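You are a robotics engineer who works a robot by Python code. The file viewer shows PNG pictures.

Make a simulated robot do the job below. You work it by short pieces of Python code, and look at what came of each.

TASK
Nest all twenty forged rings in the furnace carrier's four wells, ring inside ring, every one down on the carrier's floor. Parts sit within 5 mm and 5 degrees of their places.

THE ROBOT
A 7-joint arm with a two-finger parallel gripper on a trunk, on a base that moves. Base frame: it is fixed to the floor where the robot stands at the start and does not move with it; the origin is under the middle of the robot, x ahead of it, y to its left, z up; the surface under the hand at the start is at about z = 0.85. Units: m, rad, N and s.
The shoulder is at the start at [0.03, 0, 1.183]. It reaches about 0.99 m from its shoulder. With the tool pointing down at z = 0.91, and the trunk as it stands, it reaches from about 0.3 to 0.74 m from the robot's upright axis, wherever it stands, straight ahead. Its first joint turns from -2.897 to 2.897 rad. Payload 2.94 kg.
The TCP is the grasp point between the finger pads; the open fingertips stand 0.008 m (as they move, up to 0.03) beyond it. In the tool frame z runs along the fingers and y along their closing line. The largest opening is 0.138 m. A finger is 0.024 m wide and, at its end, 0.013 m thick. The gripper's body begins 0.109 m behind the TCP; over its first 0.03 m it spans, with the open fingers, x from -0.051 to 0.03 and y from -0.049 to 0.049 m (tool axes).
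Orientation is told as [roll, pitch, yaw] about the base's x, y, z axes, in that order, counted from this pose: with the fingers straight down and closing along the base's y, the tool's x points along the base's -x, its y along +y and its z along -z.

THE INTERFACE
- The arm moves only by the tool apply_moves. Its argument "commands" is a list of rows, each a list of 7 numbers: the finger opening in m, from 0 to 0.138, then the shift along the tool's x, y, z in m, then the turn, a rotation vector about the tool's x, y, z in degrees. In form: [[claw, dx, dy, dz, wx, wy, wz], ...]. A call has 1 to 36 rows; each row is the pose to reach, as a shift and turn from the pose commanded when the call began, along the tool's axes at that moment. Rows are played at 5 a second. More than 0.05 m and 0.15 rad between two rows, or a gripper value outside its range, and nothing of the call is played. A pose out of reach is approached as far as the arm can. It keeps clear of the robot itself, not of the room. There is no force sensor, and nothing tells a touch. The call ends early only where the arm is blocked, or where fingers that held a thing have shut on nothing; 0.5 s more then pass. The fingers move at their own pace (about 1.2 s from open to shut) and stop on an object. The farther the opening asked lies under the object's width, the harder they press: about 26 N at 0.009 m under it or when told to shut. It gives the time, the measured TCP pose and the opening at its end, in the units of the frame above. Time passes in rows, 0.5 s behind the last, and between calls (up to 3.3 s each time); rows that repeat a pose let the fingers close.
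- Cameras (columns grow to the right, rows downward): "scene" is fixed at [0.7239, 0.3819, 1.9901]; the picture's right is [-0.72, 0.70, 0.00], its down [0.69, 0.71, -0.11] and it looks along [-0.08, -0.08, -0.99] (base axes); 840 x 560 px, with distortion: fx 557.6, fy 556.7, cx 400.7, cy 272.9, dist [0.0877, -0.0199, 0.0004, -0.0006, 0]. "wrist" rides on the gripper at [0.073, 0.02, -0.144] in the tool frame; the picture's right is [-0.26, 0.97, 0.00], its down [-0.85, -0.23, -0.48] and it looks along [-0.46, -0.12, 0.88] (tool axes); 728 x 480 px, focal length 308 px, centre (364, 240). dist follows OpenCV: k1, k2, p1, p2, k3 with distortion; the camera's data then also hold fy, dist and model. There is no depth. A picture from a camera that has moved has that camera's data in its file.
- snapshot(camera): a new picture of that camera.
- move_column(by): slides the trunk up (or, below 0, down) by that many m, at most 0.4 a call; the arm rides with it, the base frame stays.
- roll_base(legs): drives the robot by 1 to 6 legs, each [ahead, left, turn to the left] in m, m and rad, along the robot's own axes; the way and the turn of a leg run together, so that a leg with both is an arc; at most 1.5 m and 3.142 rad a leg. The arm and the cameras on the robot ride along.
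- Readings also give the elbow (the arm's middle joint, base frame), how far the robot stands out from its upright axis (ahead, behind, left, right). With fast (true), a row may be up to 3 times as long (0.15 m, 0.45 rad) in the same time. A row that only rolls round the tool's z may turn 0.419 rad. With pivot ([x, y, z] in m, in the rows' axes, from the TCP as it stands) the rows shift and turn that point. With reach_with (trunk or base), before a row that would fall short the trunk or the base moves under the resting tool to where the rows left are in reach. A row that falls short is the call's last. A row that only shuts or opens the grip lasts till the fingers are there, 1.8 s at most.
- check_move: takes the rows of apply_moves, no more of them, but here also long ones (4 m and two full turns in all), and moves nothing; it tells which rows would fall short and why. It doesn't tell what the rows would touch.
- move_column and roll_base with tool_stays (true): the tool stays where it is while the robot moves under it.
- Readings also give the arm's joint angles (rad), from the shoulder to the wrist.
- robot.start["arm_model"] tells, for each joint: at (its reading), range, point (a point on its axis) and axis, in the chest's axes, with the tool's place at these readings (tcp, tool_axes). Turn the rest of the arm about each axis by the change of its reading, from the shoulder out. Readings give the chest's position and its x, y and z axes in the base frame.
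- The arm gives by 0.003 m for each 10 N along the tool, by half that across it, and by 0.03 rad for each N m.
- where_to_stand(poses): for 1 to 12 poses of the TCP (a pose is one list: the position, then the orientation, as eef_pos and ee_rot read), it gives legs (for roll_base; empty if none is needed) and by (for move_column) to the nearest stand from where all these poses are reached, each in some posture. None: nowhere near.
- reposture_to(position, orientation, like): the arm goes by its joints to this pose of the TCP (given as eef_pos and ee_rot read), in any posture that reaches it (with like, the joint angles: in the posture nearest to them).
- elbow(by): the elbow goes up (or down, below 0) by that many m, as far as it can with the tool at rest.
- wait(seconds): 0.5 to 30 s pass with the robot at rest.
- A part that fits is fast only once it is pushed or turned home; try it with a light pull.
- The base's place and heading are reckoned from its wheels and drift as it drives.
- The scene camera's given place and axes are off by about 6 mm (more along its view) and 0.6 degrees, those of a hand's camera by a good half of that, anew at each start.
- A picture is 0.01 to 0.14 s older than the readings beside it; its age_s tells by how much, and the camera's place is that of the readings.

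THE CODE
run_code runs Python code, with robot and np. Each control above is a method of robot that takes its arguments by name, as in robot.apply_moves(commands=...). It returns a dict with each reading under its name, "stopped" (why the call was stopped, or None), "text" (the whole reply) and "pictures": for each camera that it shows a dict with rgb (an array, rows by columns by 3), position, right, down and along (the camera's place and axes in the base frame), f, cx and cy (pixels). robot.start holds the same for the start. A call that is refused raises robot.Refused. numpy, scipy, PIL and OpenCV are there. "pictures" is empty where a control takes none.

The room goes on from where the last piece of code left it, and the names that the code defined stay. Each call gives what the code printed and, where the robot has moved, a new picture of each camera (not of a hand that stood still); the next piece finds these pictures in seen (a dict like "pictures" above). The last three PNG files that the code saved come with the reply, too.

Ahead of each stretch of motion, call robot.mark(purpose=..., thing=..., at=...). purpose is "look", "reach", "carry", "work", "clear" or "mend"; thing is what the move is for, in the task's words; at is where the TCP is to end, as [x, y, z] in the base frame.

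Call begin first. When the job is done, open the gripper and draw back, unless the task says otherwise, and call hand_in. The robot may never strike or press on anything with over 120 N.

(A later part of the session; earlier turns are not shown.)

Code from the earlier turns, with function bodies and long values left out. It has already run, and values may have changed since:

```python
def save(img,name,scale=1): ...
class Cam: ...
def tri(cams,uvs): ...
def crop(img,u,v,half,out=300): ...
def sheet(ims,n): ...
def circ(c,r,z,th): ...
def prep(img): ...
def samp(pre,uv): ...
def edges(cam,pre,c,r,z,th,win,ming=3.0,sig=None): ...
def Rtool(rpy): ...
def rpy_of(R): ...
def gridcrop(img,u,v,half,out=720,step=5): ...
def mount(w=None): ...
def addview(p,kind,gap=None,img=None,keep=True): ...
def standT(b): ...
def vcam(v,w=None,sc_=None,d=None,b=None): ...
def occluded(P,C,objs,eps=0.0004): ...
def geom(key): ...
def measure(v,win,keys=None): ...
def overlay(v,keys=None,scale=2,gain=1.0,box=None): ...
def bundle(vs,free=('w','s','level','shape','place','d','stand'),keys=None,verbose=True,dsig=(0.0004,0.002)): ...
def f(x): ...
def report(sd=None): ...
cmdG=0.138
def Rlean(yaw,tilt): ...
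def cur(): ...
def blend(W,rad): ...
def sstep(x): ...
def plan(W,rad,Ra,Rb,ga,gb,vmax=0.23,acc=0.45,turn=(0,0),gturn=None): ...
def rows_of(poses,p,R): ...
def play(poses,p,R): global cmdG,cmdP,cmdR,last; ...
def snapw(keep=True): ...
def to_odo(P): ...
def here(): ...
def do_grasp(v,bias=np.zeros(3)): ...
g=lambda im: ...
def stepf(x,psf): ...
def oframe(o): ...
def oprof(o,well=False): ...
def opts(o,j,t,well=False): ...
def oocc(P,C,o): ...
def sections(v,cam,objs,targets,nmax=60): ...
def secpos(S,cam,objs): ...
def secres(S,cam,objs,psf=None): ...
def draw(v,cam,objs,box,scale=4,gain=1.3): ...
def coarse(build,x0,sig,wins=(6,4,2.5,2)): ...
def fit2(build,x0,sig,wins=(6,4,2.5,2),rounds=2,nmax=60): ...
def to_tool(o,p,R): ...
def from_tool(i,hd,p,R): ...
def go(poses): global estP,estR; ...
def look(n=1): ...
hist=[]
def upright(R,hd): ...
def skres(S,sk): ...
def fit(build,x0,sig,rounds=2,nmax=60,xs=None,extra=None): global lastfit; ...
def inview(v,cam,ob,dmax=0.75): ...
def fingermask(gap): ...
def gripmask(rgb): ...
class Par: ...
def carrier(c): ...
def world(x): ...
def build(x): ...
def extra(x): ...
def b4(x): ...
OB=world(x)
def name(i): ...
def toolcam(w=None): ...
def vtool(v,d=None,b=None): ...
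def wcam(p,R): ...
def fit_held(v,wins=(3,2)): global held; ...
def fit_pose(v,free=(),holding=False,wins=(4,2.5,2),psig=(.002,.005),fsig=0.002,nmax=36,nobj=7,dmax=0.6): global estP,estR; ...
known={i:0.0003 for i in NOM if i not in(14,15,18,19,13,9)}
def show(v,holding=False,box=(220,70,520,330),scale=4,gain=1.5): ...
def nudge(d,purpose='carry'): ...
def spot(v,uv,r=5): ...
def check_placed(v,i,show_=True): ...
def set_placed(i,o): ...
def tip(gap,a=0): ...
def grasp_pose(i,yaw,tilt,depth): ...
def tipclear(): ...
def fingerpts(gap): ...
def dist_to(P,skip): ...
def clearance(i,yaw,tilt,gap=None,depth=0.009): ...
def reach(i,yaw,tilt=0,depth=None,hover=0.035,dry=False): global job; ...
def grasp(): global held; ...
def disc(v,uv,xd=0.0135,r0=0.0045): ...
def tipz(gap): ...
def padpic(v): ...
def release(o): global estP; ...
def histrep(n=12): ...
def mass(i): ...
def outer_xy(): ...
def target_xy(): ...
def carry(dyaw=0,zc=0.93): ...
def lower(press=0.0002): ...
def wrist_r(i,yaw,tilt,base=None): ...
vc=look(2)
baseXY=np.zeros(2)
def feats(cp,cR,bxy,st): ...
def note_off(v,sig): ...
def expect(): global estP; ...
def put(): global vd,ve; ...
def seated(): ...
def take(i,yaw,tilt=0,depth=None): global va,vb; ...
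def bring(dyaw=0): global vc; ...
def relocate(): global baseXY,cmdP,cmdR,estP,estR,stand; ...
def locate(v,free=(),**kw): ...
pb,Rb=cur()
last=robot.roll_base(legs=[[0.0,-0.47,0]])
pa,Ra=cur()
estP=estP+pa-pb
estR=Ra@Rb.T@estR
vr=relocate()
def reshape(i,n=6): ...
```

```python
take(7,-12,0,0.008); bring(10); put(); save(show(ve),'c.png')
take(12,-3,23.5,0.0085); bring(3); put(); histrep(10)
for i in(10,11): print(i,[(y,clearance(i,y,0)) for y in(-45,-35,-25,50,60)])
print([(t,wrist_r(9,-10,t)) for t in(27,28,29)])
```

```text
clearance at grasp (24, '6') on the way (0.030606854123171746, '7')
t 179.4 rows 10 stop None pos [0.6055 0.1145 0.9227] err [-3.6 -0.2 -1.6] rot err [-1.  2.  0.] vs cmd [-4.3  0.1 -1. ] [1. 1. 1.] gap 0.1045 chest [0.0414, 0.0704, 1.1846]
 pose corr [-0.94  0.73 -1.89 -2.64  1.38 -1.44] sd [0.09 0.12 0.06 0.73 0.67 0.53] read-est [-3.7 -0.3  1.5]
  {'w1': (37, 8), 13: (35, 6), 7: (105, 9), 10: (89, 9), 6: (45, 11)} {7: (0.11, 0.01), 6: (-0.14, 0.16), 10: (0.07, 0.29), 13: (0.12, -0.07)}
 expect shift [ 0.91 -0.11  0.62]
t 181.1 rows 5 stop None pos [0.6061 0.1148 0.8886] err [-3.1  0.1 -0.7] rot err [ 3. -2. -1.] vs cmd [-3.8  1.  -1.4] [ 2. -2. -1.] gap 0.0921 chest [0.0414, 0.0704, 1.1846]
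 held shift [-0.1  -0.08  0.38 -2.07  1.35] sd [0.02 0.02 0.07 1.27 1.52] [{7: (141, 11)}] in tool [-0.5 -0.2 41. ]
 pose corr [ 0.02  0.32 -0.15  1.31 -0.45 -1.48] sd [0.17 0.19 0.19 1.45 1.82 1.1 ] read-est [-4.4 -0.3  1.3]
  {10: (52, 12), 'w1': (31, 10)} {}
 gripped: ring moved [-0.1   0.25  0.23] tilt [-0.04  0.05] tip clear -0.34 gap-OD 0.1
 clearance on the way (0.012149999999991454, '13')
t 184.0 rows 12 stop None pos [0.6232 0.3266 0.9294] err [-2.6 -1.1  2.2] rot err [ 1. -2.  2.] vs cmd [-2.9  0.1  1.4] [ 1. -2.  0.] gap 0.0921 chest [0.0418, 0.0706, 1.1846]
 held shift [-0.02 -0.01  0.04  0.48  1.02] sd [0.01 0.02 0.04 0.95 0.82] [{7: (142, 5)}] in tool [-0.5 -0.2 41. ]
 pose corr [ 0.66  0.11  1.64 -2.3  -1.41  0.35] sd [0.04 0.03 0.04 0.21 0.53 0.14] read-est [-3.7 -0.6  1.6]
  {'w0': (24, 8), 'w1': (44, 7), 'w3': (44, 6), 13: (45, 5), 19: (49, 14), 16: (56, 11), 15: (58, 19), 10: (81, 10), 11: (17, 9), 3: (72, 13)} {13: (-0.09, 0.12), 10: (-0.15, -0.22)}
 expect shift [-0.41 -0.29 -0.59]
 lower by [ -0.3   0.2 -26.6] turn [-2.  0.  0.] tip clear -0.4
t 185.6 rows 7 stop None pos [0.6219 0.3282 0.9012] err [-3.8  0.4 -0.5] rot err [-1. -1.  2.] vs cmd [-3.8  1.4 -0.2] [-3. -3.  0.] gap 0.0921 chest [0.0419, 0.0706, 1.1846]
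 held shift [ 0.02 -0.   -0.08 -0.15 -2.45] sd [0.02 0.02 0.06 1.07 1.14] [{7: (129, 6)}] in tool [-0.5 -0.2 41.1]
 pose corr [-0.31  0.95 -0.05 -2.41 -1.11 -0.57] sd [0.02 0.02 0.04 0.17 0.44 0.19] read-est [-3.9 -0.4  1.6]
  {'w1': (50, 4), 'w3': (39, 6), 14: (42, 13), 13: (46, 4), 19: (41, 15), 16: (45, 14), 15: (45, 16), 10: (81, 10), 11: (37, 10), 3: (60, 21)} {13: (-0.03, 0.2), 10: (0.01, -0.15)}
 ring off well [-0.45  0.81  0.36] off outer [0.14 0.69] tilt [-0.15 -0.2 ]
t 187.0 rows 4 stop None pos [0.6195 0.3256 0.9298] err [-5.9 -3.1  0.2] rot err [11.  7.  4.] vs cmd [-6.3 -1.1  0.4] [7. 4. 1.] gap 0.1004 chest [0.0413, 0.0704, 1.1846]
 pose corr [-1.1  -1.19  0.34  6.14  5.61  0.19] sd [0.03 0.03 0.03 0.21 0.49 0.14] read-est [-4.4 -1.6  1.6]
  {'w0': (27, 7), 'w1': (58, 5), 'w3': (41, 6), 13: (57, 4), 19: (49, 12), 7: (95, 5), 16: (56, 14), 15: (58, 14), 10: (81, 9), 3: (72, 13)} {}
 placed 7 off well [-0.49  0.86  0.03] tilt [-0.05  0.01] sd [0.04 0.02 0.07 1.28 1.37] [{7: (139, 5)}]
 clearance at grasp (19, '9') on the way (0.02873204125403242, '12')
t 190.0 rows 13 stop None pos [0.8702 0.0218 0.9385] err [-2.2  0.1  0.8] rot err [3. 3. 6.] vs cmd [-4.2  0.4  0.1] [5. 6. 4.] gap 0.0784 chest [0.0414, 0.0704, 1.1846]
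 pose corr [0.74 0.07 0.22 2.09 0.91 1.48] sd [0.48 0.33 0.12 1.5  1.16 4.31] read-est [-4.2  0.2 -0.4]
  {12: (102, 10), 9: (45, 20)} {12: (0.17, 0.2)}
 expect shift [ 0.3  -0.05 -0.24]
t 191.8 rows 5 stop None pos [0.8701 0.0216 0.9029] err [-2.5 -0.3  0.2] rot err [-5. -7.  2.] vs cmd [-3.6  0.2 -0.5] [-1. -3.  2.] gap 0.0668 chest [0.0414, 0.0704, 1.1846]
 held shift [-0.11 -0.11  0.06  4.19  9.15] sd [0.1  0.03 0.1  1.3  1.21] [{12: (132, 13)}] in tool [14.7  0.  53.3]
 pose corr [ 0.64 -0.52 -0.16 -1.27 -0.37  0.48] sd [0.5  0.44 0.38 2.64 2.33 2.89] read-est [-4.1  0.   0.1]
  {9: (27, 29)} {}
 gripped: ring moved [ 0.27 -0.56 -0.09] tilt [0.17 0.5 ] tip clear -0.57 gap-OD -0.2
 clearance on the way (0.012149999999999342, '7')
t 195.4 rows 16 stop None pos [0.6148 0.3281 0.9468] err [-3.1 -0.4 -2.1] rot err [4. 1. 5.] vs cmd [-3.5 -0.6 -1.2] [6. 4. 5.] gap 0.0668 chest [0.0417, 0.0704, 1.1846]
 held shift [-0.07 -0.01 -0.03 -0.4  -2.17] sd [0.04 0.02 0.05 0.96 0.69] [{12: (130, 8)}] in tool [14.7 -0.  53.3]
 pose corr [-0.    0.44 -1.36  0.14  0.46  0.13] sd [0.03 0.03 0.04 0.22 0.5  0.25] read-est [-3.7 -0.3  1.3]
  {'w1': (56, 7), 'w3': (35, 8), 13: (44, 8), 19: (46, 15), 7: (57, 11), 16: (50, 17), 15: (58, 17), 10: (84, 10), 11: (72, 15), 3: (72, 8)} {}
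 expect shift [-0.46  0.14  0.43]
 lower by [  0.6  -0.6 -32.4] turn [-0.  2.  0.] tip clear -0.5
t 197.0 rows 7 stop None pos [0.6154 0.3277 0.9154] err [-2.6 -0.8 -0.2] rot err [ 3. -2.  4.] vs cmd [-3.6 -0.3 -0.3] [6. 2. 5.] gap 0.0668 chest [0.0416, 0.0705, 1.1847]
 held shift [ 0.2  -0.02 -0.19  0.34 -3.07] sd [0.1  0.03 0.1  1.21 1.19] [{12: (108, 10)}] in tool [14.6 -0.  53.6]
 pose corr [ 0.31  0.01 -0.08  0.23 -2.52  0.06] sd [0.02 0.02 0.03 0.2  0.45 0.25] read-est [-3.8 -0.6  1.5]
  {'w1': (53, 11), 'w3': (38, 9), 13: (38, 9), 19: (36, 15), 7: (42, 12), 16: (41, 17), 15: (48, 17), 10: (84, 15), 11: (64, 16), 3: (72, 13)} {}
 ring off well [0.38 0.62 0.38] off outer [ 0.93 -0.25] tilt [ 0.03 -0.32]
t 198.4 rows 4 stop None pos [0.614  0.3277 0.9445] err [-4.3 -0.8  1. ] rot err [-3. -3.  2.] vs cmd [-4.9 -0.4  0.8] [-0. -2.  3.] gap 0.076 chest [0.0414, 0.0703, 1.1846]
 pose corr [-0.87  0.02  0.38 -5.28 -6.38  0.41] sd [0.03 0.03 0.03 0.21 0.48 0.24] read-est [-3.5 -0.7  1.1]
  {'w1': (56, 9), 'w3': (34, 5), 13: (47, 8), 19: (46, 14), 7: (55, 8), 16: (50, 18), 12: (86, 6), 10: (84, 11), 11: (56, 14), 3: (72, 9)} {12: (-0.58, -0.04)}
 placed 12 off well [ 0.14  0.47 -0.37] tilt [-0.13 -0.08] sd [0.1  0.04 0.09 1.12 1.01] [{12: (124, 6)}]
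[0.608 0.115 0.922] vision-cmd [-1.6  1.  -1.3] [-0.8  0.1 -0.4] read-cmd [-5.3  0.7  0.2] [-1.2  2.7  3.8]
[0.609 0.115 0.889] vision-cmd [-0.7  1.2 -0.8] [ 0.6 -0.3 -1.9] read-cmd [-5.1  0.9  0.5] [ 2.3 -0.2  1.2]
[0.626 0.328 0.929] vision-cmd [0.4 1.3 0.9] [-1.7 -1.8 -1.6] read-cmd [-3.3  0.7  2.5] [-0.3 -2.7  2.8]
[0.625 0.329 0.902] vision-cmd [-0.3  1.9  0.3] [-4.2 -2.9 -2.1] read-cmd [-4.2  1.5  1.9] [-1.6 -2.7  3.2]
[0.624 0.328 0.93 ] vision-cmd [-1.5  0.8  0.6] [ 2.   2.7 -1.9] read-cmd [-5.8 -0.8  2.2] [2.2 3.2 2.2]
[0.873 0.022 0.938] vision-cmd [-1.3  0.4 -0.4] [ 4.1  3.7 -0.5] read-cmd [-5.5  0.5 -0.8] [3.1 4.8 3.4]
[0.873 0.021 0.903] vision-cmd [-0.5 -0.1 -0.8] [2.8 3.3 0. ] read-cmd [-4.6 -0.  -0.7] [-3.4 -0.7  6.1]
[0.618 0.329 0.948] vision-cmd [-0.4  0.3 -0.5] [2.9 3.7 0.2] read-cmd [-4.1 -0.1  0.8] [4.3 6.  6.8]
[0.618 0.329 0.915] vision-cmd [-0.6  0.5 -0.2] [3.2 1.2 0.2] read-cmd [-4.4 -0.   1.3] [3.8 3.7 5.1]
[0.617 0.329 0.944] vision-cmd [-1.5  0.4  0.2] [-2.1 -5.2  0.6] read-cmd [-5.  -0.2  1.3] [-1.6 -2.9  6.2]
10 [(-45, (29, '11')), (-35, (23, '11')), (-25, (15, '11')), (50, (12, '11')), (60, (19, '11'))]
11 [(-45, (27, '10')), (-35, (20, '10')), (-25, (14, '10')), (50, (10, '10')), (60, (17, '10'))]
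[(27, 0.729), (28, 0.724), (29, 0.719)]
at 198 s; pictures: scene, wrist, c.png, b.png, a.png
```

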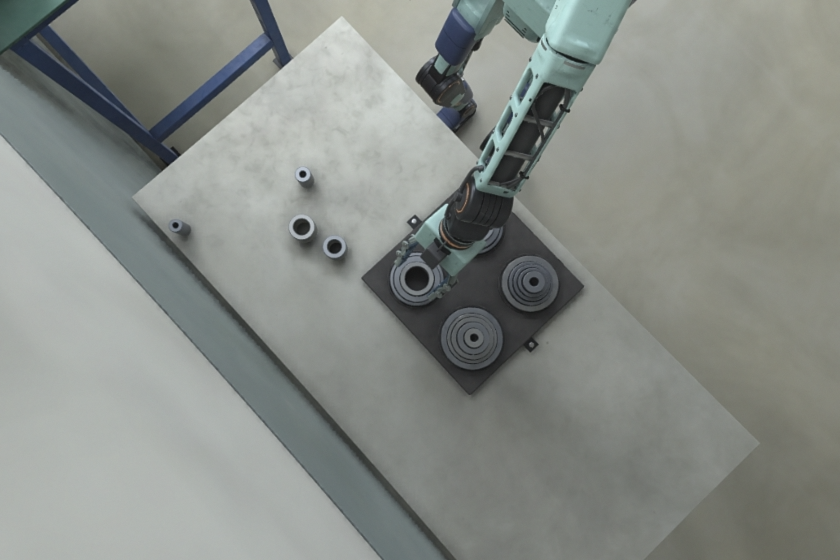

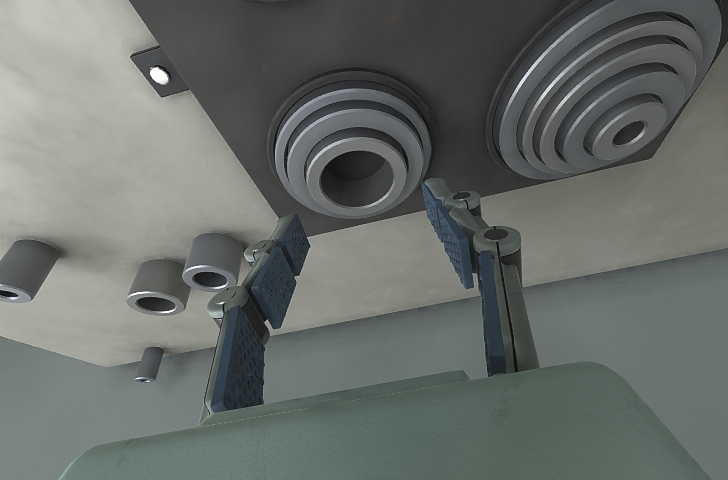

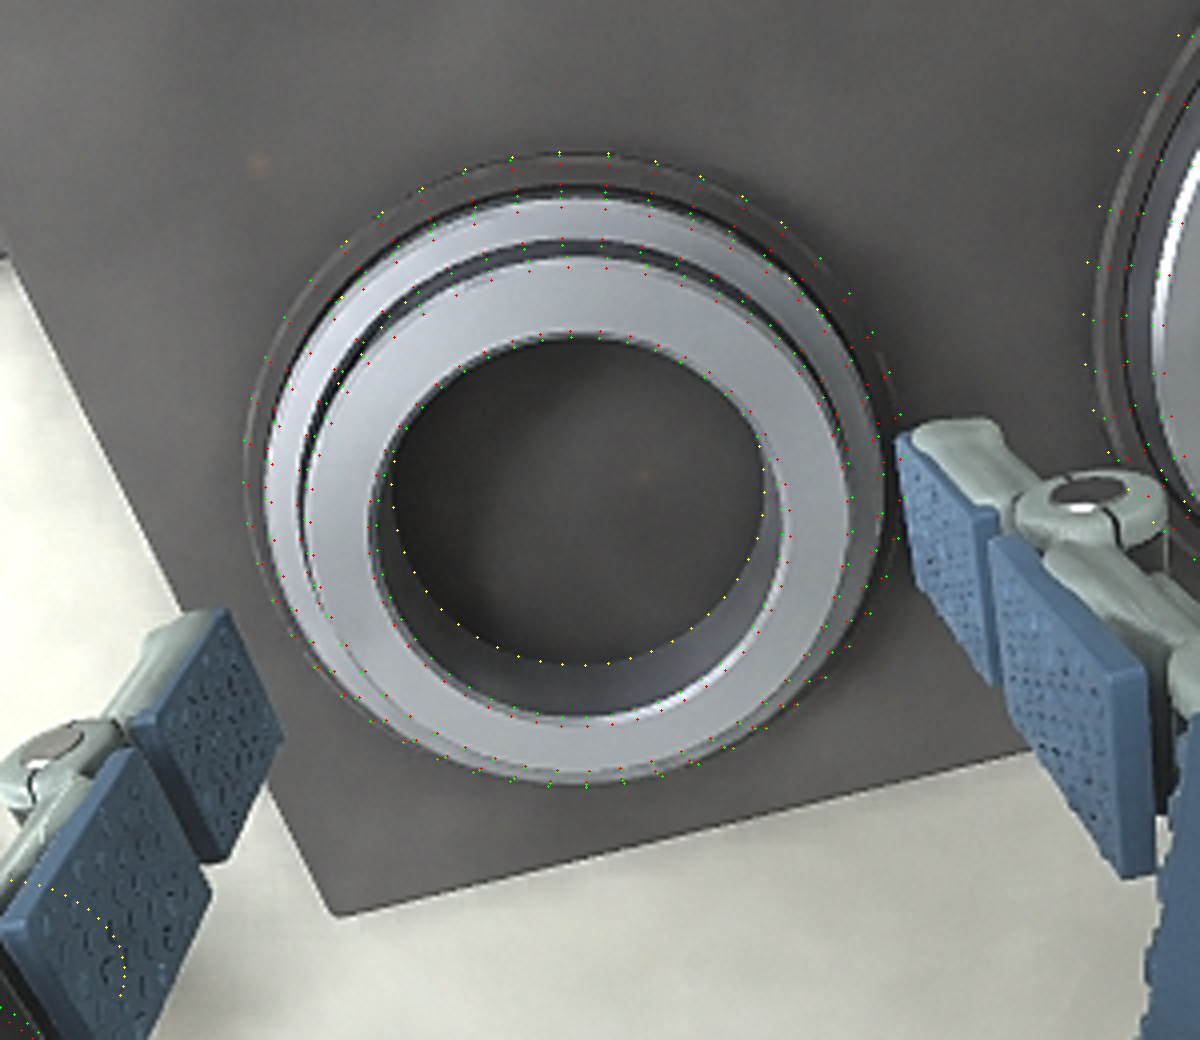

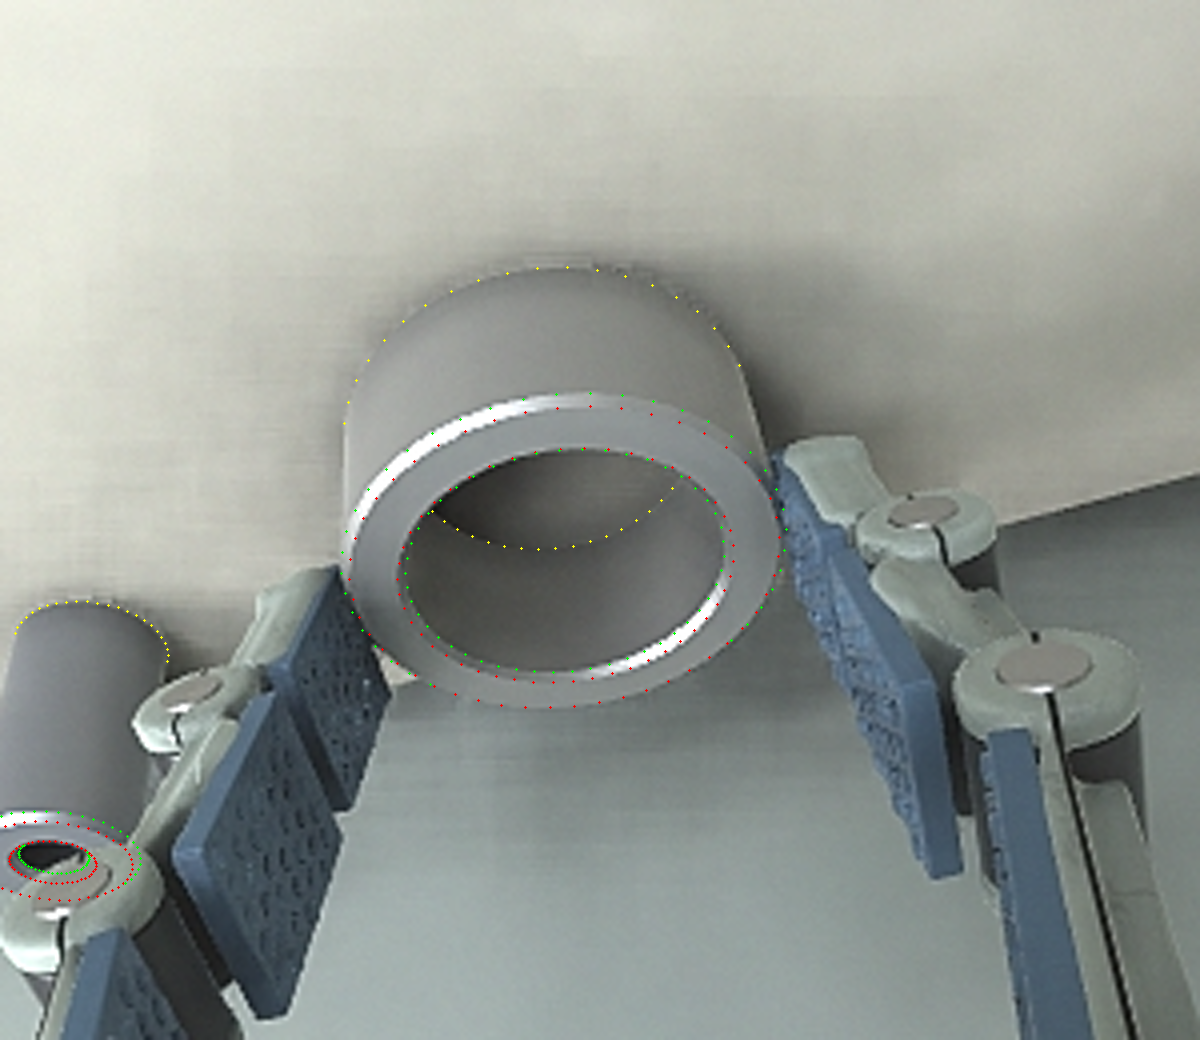

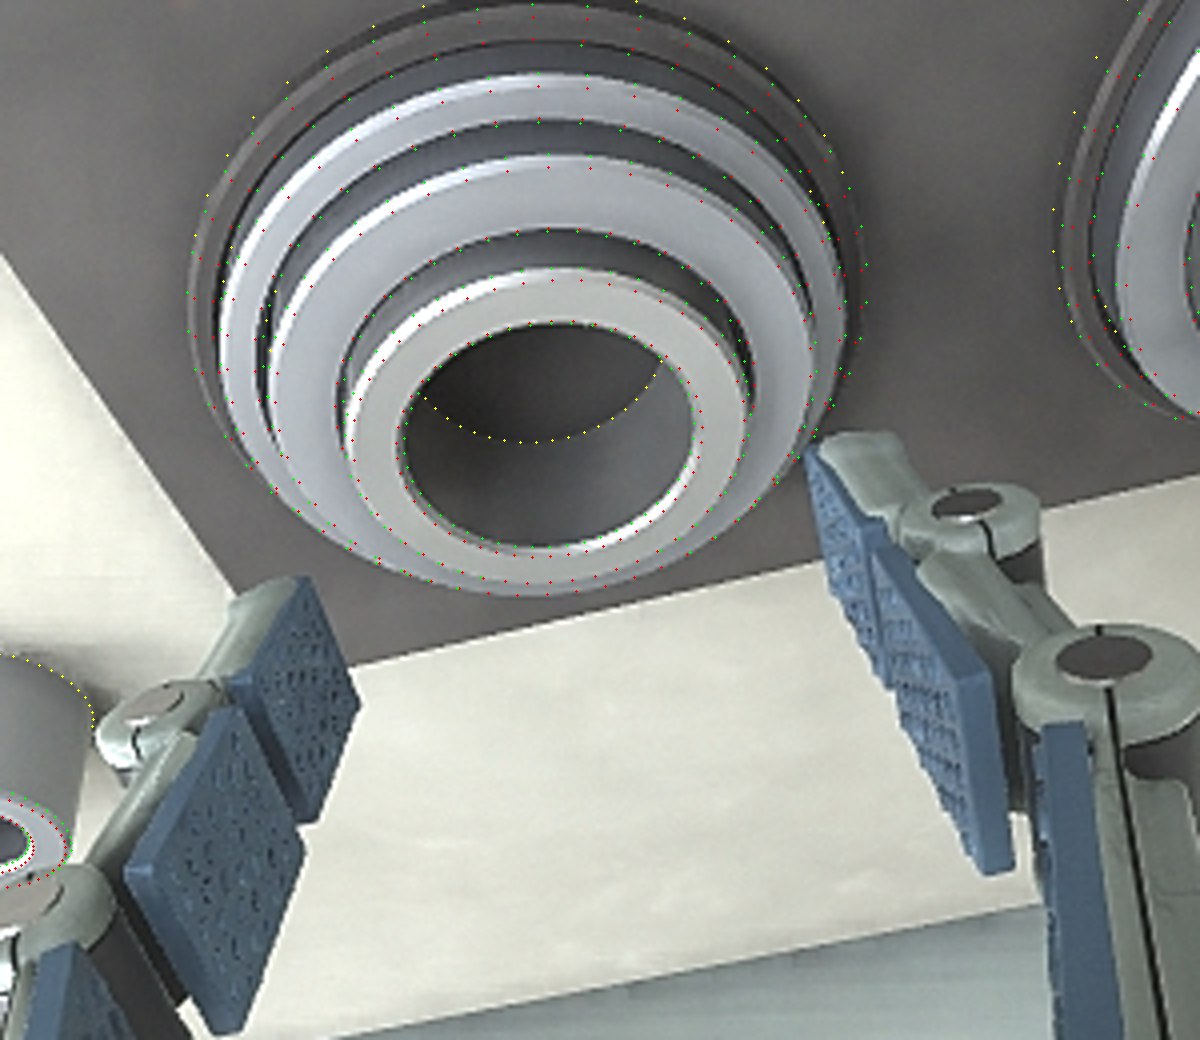

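```python
take(11,-28,0,0.008); bring(18); put(); histrep(5)
print(known[9],OB[9]); print(reshape(9))
```

```text
clearance at grasp (16, '10') on the way (0.02824268608997111, '11')
t 200.7 rows 9 stop None pos [0.6965 0.1669 0.9435] err [-3.5 -1.4 -2. ] rot err [9. 6. 2.] vs cmd [-4.8 -0.9 -1. ] [7. 0. 2.] gap 0.0592 chest [0.0415, 0.0704, 1.1846]
 pose corr [ 0.6  -0.24 -1.02  8.59  6.85 -3.3 ] sd [0.26 0.15 0.13 0.81 0.97 1.89] read-est [-3.4  0.7  0. ]
  {10: (43, 11), 11: (102, 8), 6: (89, 14)} {11: (0.31, -0.0)}
 expect shift [ 0.32  0.41 -0.19]
t 203.0 rows 5 stop None pos [0.6961 0.1665 0.9102] err [-4.2 -1.7 -0.3] rot err [-2. -8.  3.] vs cmd [-4.7 -0.9 -0.5] [ 5. -6.  0.] gap 0.0468 chest [0.0414, 0.0705, 1.1846]
 held shift [-0.34 -0.02 -0.04  5.51  7.87] sd [0.03 0.03 0.1  1.03 1.04] [{11: (127, 8)}] in tool [ 0.1 -0.1 62.6]
 pose corr [-0.27 -0.62  0.21 -1.91 -5.36 -1.69] sd [0.26 0.18 0.25 1.21 1.24 1.83] read-est [-3.9 -0.2  2.2]
  {10: (17, 12), 6: (89, 14)} {}
 gripped: ring moved [-0.58 -0.54  0.17] tilt [0.21 0.14] tip clear -0.02 gap-OD -0.2
 clearance on the way (0.012149999999999682, '12')
t 205.9 rows 12 stop None pos [0.6212 0.3265 0.9645] err [-4.7 -1.8 -0.3] rot err [-5.  4.  5.] vs cmd [-5.  -1.4  0.1] [-1.  1.  1.] gap 0.0468 chest [0.0417, 0.0705, 1.1846]
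 held shift [-0.07  0.03  0.16 -1.78  2.78] sd [0.04 0.02 0.09 1.26 0.9 ] [{11: (124, 6)}] in tool [ 0.2 -0.2 62.4]
 pose corr [ 0.04 -0.33 -0.94 -6.95  6.    4.68] sd [0.06 0.04 0.05 0.29 0.63 0.16] read-est [-4.7 -0.6  0. ]
  {'w0': (27, 8), 'w1': (47, 7), 'w3': (45, 4), 13: (45, 6), 19: (54, 9), 7: (42, 8), 16: (57, 9), 12: (47, 7), 10: (56, 11), 3: (72, 12)} {10: (-0.11, -0.06)}
 expect shift [-0.11  0.59  0.47]
 lower by [  0.1  -0.3 -41.4] turn [-10.  -7.   0.] tip clear -0.2
t 207.8 rows 8 stop None pos [0.6215 0.3266 0.9218] err [-4.5 -1.7 -1.1] rot err [ 1. -1.  4.] vs cmd [-4.9 -1.2 -1.2] [-2.  1.  4.] gap 0.0468 chest [0.0417, 0.0705, 1.1846]
 held shift [ 0.02 -0.02 -0.12  0.13 -4.62] sd [0.05 0.03 0.14 2.25 1.93] [{11: (104, 6)}] in tool [ 0.  -0.2 62.6]
 pose corr [-0.32 -0.53 -0.06  0.41 -0.57  0.62] sd [0.03 0.02 0.03 0.23 0.52 0.16] read-est [-5.2 -2.   1.7]
  {'w0': (23, 7), 'w1': (48, 7), 'w3': (39, 6), 13: (44, 7), 19: (38, 12), 7: (42, 7), 16: (50, 11), 12: (36, 9), 10: (60, 11), 3: (72, 15)} {}
 ring off well [-0.17 -0.17  0.13] off outer [-0.01 -0.74] tilt [ 0.03 -0.3 ]
t 209.2 rows 4 stop None pos [0.6222 0.3263 0.9515] err [-3.4 -1.4  0.6] rot err [ 2. -1.  2.] vs cmd [-4.1 -1.4  0.5] [0. 1. 3.] gap 0.0563 chest [0.0414, 0.0704, 1.1846]
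 pose corr [ 0.27  0.12  0.69 -0.5   1.04 -0.57] sd [0.06 0.04 0.04 0.4  0.7  0.18] read-est [-5.2 -1.2  1.1]
  {'w0': (27, 7), 'w1': (52, 6), 'w3': (41, 5), 2: (26, 5), 13: (50, 4), 7: (50, 7), 12: (56, 9), 10: (55, 9), 11: (86, 7), 3: (72, 12)} {11: (-0.13, 0.17)}
 placed 11 off well [ 0.02 -0.18 -0.52] tilt [-0.13 -0.24] sd [0.14 0.1  0.16 2.57 2.59] [{11: (125, 8)}]
[0.701 0.168 0.944] vision-cmd [-0.8  0.3 -0. ] [ 6.5  1.7 -2.7] read-cmd [-4.2  0.9 -0. ] [ 7.5 -0.9  2.9]
[0.7   0.168 0.911] vision-cmd [-0.8  0.3 -0. ] [ 4.6 -3.7 -4.4] read-cmd [-4.7  0.1  2.2] [ 1.8 -7.   1.3]
[0.626 0.328 0.964] vision-cmd [-0.2  0.  -0.5] [-2.4  2.3  0.3] read-cmd [-4.9 -0.6 -0.5] [-0.4  3.4  4. ]
[0.626 0.328 0.923] vision-cmd [-0.8 -0.  -0.1] [-2.   1.8  0.9] read-cmd [-6.  -2.1  1.6] [-1.6  2.6  5.1]
[0.626 0.328 0.952] vision-cmd [-0.4  0.1  0.6] [-2.5  2.8  0.4] read-cmd [-5.7 -1.   1.7] [-0.3  3.7  5.3]
0.00026797538145973505 [ 0.89544043 -0.07401821  0.84790584  0.          0.          0.0135
  0.00541049  0.04705     0.0012    ]
9 [26.97 10.83 47.31  1.27] [0.04 0.04 0.04 0.02] [np.float64(0.31), np.float64(0.58), np.float64(0.58), np.float64(0.59), np.float64(0.61), np.float64(0.62)] [{9: (58, 18)}, {9: (49, 22)}, {9: (49, 19)}, {9: (46, 20)}, {9: (35, 21)}, {9: (35, 27)}]
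[0.01348349 0.00541364 0.04731364 0.00126585]
at 209 s; pictures: scene, wrist, b.png, a.png
```

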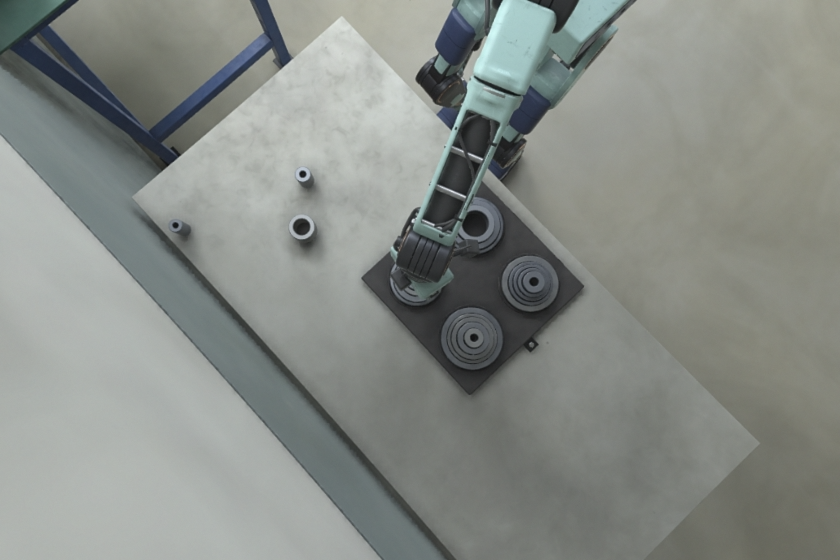

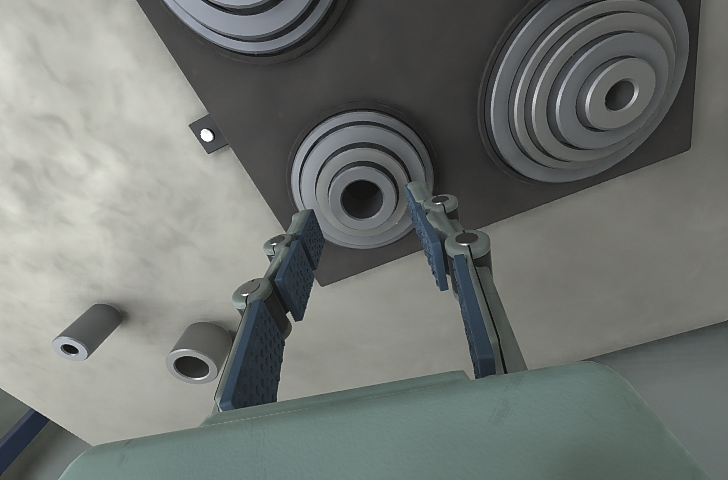

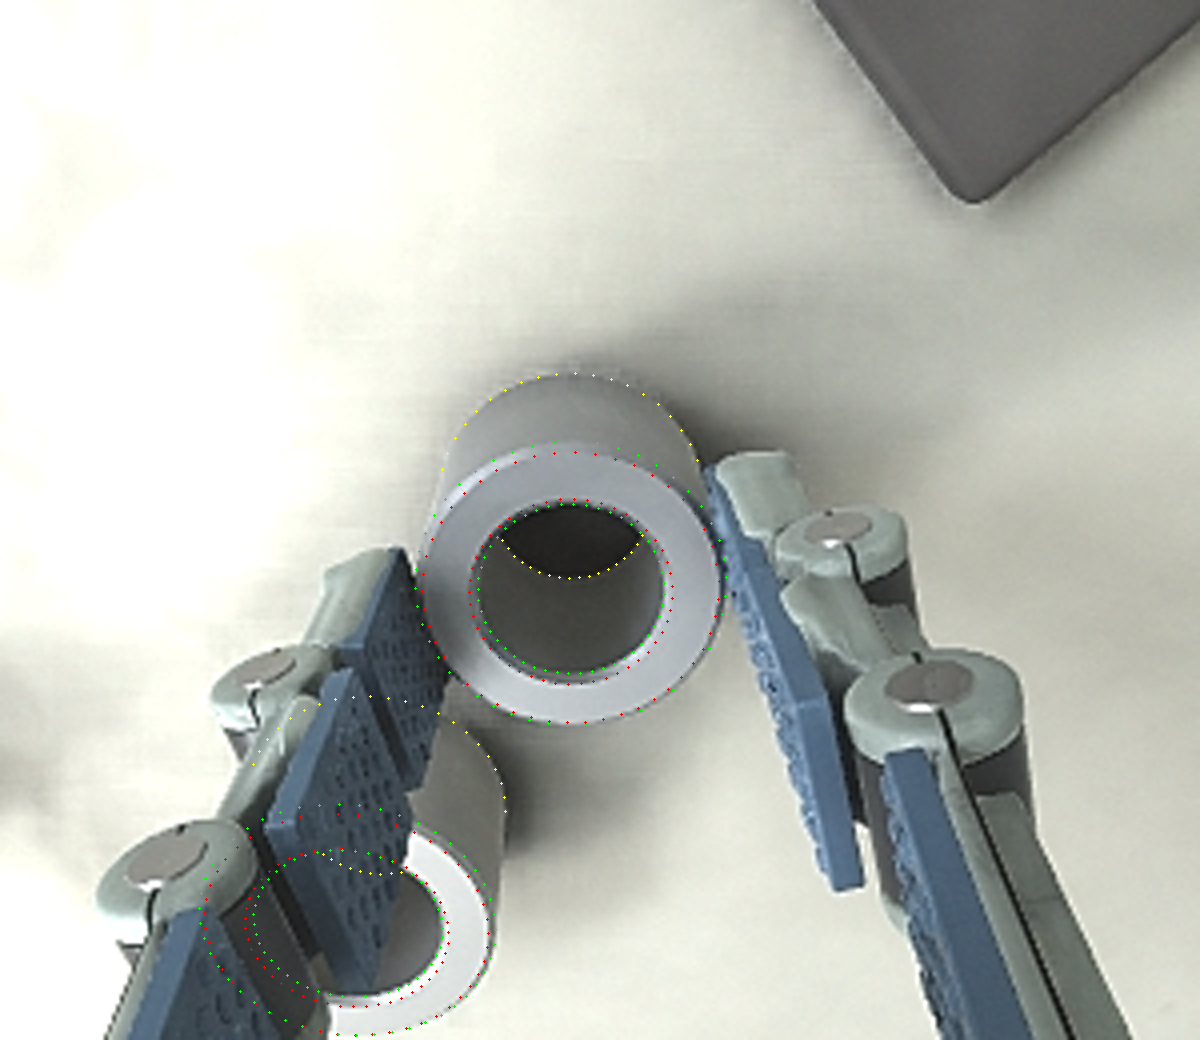

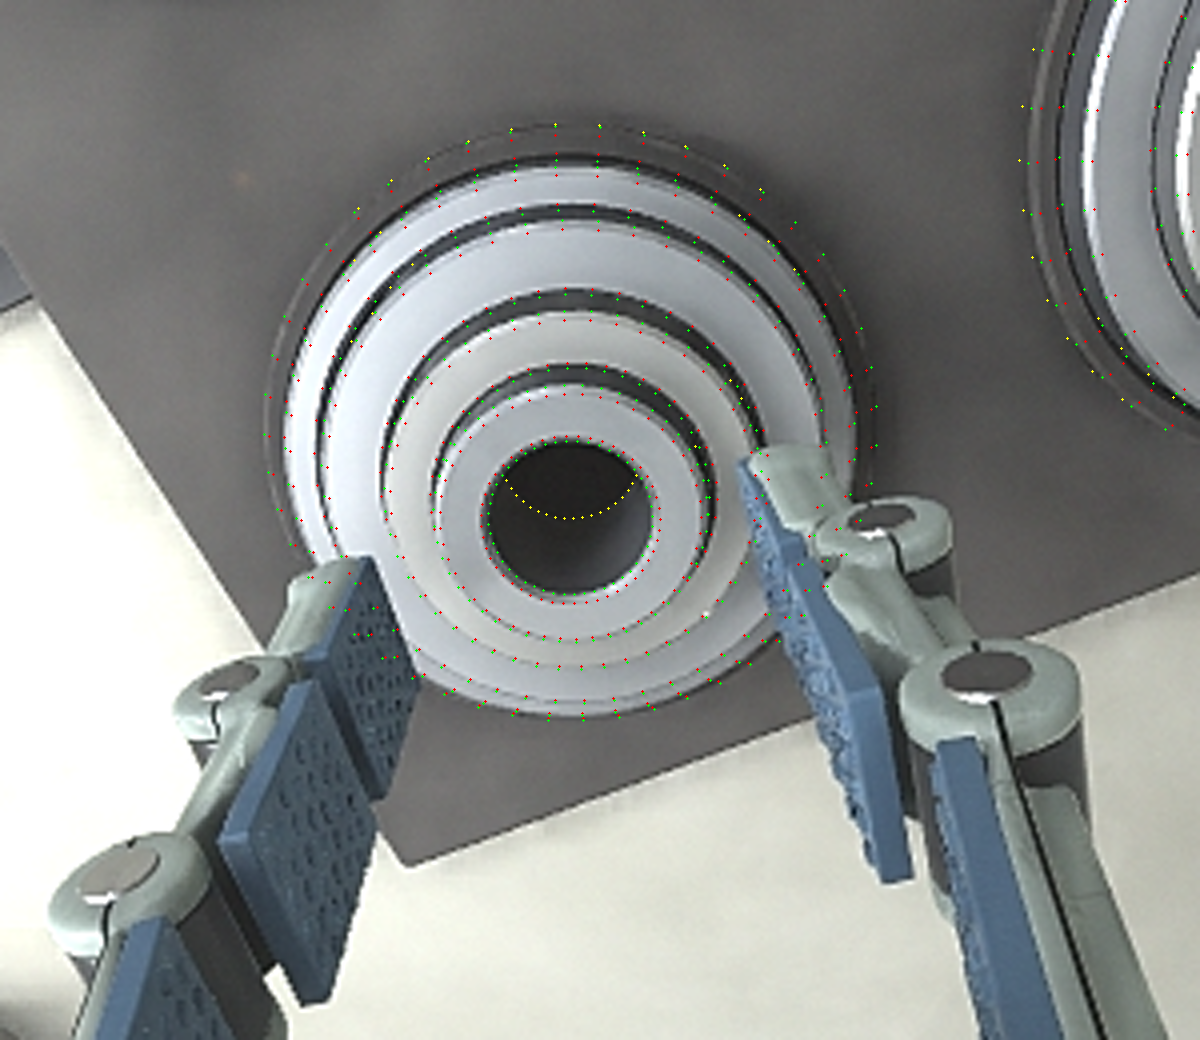

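```python
take(10,-5,0,0.008); bring(10); put(); save(show(ve),'c.png')
take(6,5,0,0.008); bring(0); save(show(vc,True,box=(260,90,480,280),scale=6),'a.png'); histrep(8)
```

```text
clearance at grasp (41, '6') on the way (0.02847694108445719, '10')
t 211.5 rows 9 stop None pos [0.7178 0.0915 0.9442] err [-1.9 -2.5 -1.1] rot err [ 2. -1.  1.] vs cmd [-2.2 -2.4 -0.2] [-1.  2.  2.] gap 0.0644 chest [0.0415, 0.0704, 1.1846]
 pose corr [ 0.35 -1.36 -1.26  2.68 -1.18  0.39] sd [0.33 0.34 0.11 1.09 0.91 4.08] read-est [-4.3 -0.5  0.9]
  {10: (103, 8), 6: (89, 13)} {10: (-0.11, 0.53)}
 expect shift [-0.25  1.27 -0.09]
t 213.3 rows 5 stop None pos [0.7163 0.0934 0.9103] err [-3.3 -1.2  0. ] rot err [ 2. -2.  1.] vs cmd [-3.6 -1.1 -0.4] [ 2. -1.  2.] gap 0.0517 chest [0.0414, 0.0704, 1.1846]
 held shift [ 0.44 -0.13 -0.41 -1.07  1.51] sd [0.03 0.02 0.08 1.17 0.84] [{10: (129, 7)}] in tool [-1.  -0.1 62.8]
 pose corr [-0.48 -0.49  0.27  2.13 -0.75 -0.  ] sd [0.26 0.26 0.24 1.57 1.38 2.86] read-est [-4.1  0.4  0.1]
  {6: (89, 16)} {}
 gripped: ring moved [-0.06 -0.52 -0.14] tilt [0.06 0.04] tip clear 0.44 gap-OD -0.3
 clearance on the way (0.012149999999990134, '18')
t 216.7 rows 15 stop None pos [0.4618 0.3298 0.964 ] err [-3.5 -0.  -1. ] rot err [-1.  2.  4.] vs cmd [-4.4 -0.8 -0.4] [1. 3. 5.] gap 0.0517 chest [0.0416, 0.0705, 1.1846]
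 held shift [-0.04  0.01  0.09 -1.72  2.89] sd [0.03 0.02 0.08 1.41 0.77] [{10: (129, 7)}] in tool [-0.8 -0.2 62.7]
 pose corr [ 0.2   1.27 -0.48 -4.17  2.87  0.72] sd [0.05 0.05 0.06 0.39 0.45 0.17] read-est [-4.7 -0.4  0.5]
  {'w0': (45, 6), 'w1': (37, 9), 'w2': (59, 6), 'w3': (33, 10), 2: (48, 6), 13: (29, 8), 1: (41, 8), 18: (47, 8), 4: (50, 11), 17: (50, 13)} {13: (-0.12, -0.06)}
 expect shift [0.07 0.25 0.16]
 lower by [ -0.3  -1.6 -42. ] turn [-5. -6.  0.] tip clear 0.3
t 218.7 rows 8 stop None pos [0.4615 0.3285 0.9234] err [-3.8 -1.2  0.7] rot err [ 2. -0.  1.] vs cmd [-4.6 -0.5  1. ] [1. 3. 3.] gap 0.0517 chest [0.0416, 0.0705, 1.1846]
 held shift [ 0.   -0.02 -0.09  1.79 -5.8 ] sd [0.04 0.02 0.1  1.54 1.36] [{10: (109, 6)}] in tool [-1.1 -0.1 62.8]
 pose corr [ 0.22 -0.39  0.13  0.45 -0.7   0.16] sd [0.03 0.03 0.04 0.29 0.36 0.15] read-est [-4.2 -1.6  1.7]
  {'w0': (44, 6), 'w1': (38, 10), 'w2': (56, 7), 'w3': (34, 7), 2: (49, 7), 13: (29, 12), 1: (41, 7), 18: (36, 9), 4: (48, 15), 17: (51, 18)} {}
 ring off well [ 0.32 -0.8  -0.16] off outer [ 0.57 -0.02] tilt [ 0.13 -0.37]
t 220.2 rows 4 stop None pos [0.4621 0.3279 0.951 ] err [-3.4 -1.4  0.2] rot err [2. 0. 1.] vs cmd [-3.9 -1.1  0.6] [1. 3. 3.] gap 0.0609 chest [0.0415, 0.0704, 1.1846]
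 pose corr [-0.18 -0.2  -0.09 -0.25 -0.08 -0.22] sd [0.04 0.05 0.05 0.36 0.4  0.17] read-est [-4.5 -1.4  0.7]
  {'w0': (53, 6), 'w1': (39, 10), 'w2': (59, 6), 'w3': (33, 8), 2: (55, 6), 13: (31, 7), 1: (50, 8), 7: (41, 11), 18: (52, 9), 10: (87, 6)} {10: (-0.25, -0.03)}
 placed 10 off well [ 0.2  -0.87 -0.19] tilt [-0.06 -0.08] sd [0.08 0.06 0.11 1.78 1.44] [{10: (127, 6)}]
 clearance at grasp (205, 'w1') on the way (0.027551790375743925, '6')
t 223.1 rows 12 stop None pos [0.6402 0.0179 0.9521] err [-5.4 -2.2 -1.3] rot err [ 8. -6.  6.] vs cmd [-5.6 -1.8 -1. ] [ 6. -3.  7.] gap 0.0447 chest [0.0414, 0.0704, 1.1846]
 pose corr [-1.14 -1.22 -0.47  3.31 -6.96 -0.1 ] sd [0.9  0.91 0.23 2.86 1.79 4.99] read-est [-4.4 -0.9  2.5]
  {6: (88, 14)} {6: (0.29, 0.31)}
 expect shift [ 0.6   0.95 -0.28]
t 224.8 rows 5 stop None pos [0.6438 0.02   0.9164] err [-2.  -0.4 -2. ] rot err [1. 1. 5.] vs cmd [-2.7 -0.2 -2.4] [ 3. -3.  6.] gap 0.0316 chest [0.0415, 0.0704, 1.1846]
 held shift [-1.18 -0.25  1.71  3.12  0.84] sd [0.08 0.03 0.2  2.62 1.51] [{6: (103, 16)}] in tool [ 0.6  0.  68.8]
 nothing to locate by
 gripped: ring moved [-1.22 -0.1   1.71] tilt [0.18 0.05] tip clear -1.66 gap-OD -0.4
 clearance on the way (0.012149999999998468, '10')
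t 228.6 rows 16 stop None pos [0.465  0.3295 0.9787] err [-2.2 -0.5 -0.3] rot err [4. 2. 3.] vs cmd [-3.5 -0.7 -0.9] [ 6. -2.  4.] gap 0.0313 chest [0.0416, 0.0705, 1.1846]
 held shift [-0.21  0.06 -1.19 -3.39  4.6 ] sd [0.07 0.02 0.17 1.27 0.85] [{6: (102, 9)}] in tool [ 1.1 -0.1 70. ]
 pose corr [0.41 0.19 0.2  1.01 2.52 1.69] sd [0.06 0.06 0.06 0.45 0.47 0.19] read-est [-5.3 -0.7  0.7]
  {'w0': (53, 5), 'w1': (19, 9), 'w2': (59, 5), 'w3': (37, 7), 2: (53, 5), 13: (19, 8), 1: (49, 7), 7: (37, 10), 18: (44, 9), 10: (41, 9)} {}
[0.72  0.093 0.944] vision-cmd [-0.  -1.2 -0.3] [0.2 1.6 0.8] read-cmd [-4.3 -1.7  0.6] [-0.9  3.6  1.1]
[0.719 0.094 0.911] vision-cmd [-0.8 -0.4 -0.2] [2.3 0.9 0.8] read-cmd [-4.9 -0.  -0.1] [1.6 0.3 2.9]
[0.465 0.331 0.965] vision-cmd [-0.7  0.5  0.1] [-1.8  3.7  1.5] read-cmd [-5.5  0.1  0.6] [-0.9  4.6  4.5]
[0.466 0.329 0.923] vision-cmd [-0.6  0.3  0.4] [-1.4  3.   1.6] read-cmd [-4.8 -1.3  2.2] [-0.7  3.3  7.2]
[0.465 0.329 0.951] vision-cmd [-0.7  0.2  0.3] [-1.6  3.   1.4] read-cmd [-5.2 -1.3  1. ] [-0.9  5.   7.1]
[0.644 0.019 0.953] vision-cmd [-1.4 -0.8 -0.2] [ 1.7 -4.   1.3] read-cmd [-5.8 -1.7  2.4] [ 3.7 -3.3  6.6]
[0.646 0.02  0.918] vision-cmd [-0.6  0.2 -0.4] [ 1.7 -4.   1.3] read-cmd [-3.9 -0.9 -0.2] [-0.6 -3.3  6.4]
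[0.468 0.33  0.979] vision-cmd [-0.9  0.  -0.4] [ 2.7 -1.5  3. ] read-cmd [-6.2 -0.7  0.3] [ 3.5 -0.2  6.9]
at 229 s; pictures: scene, wrist, c.png, b.png, a.png
```

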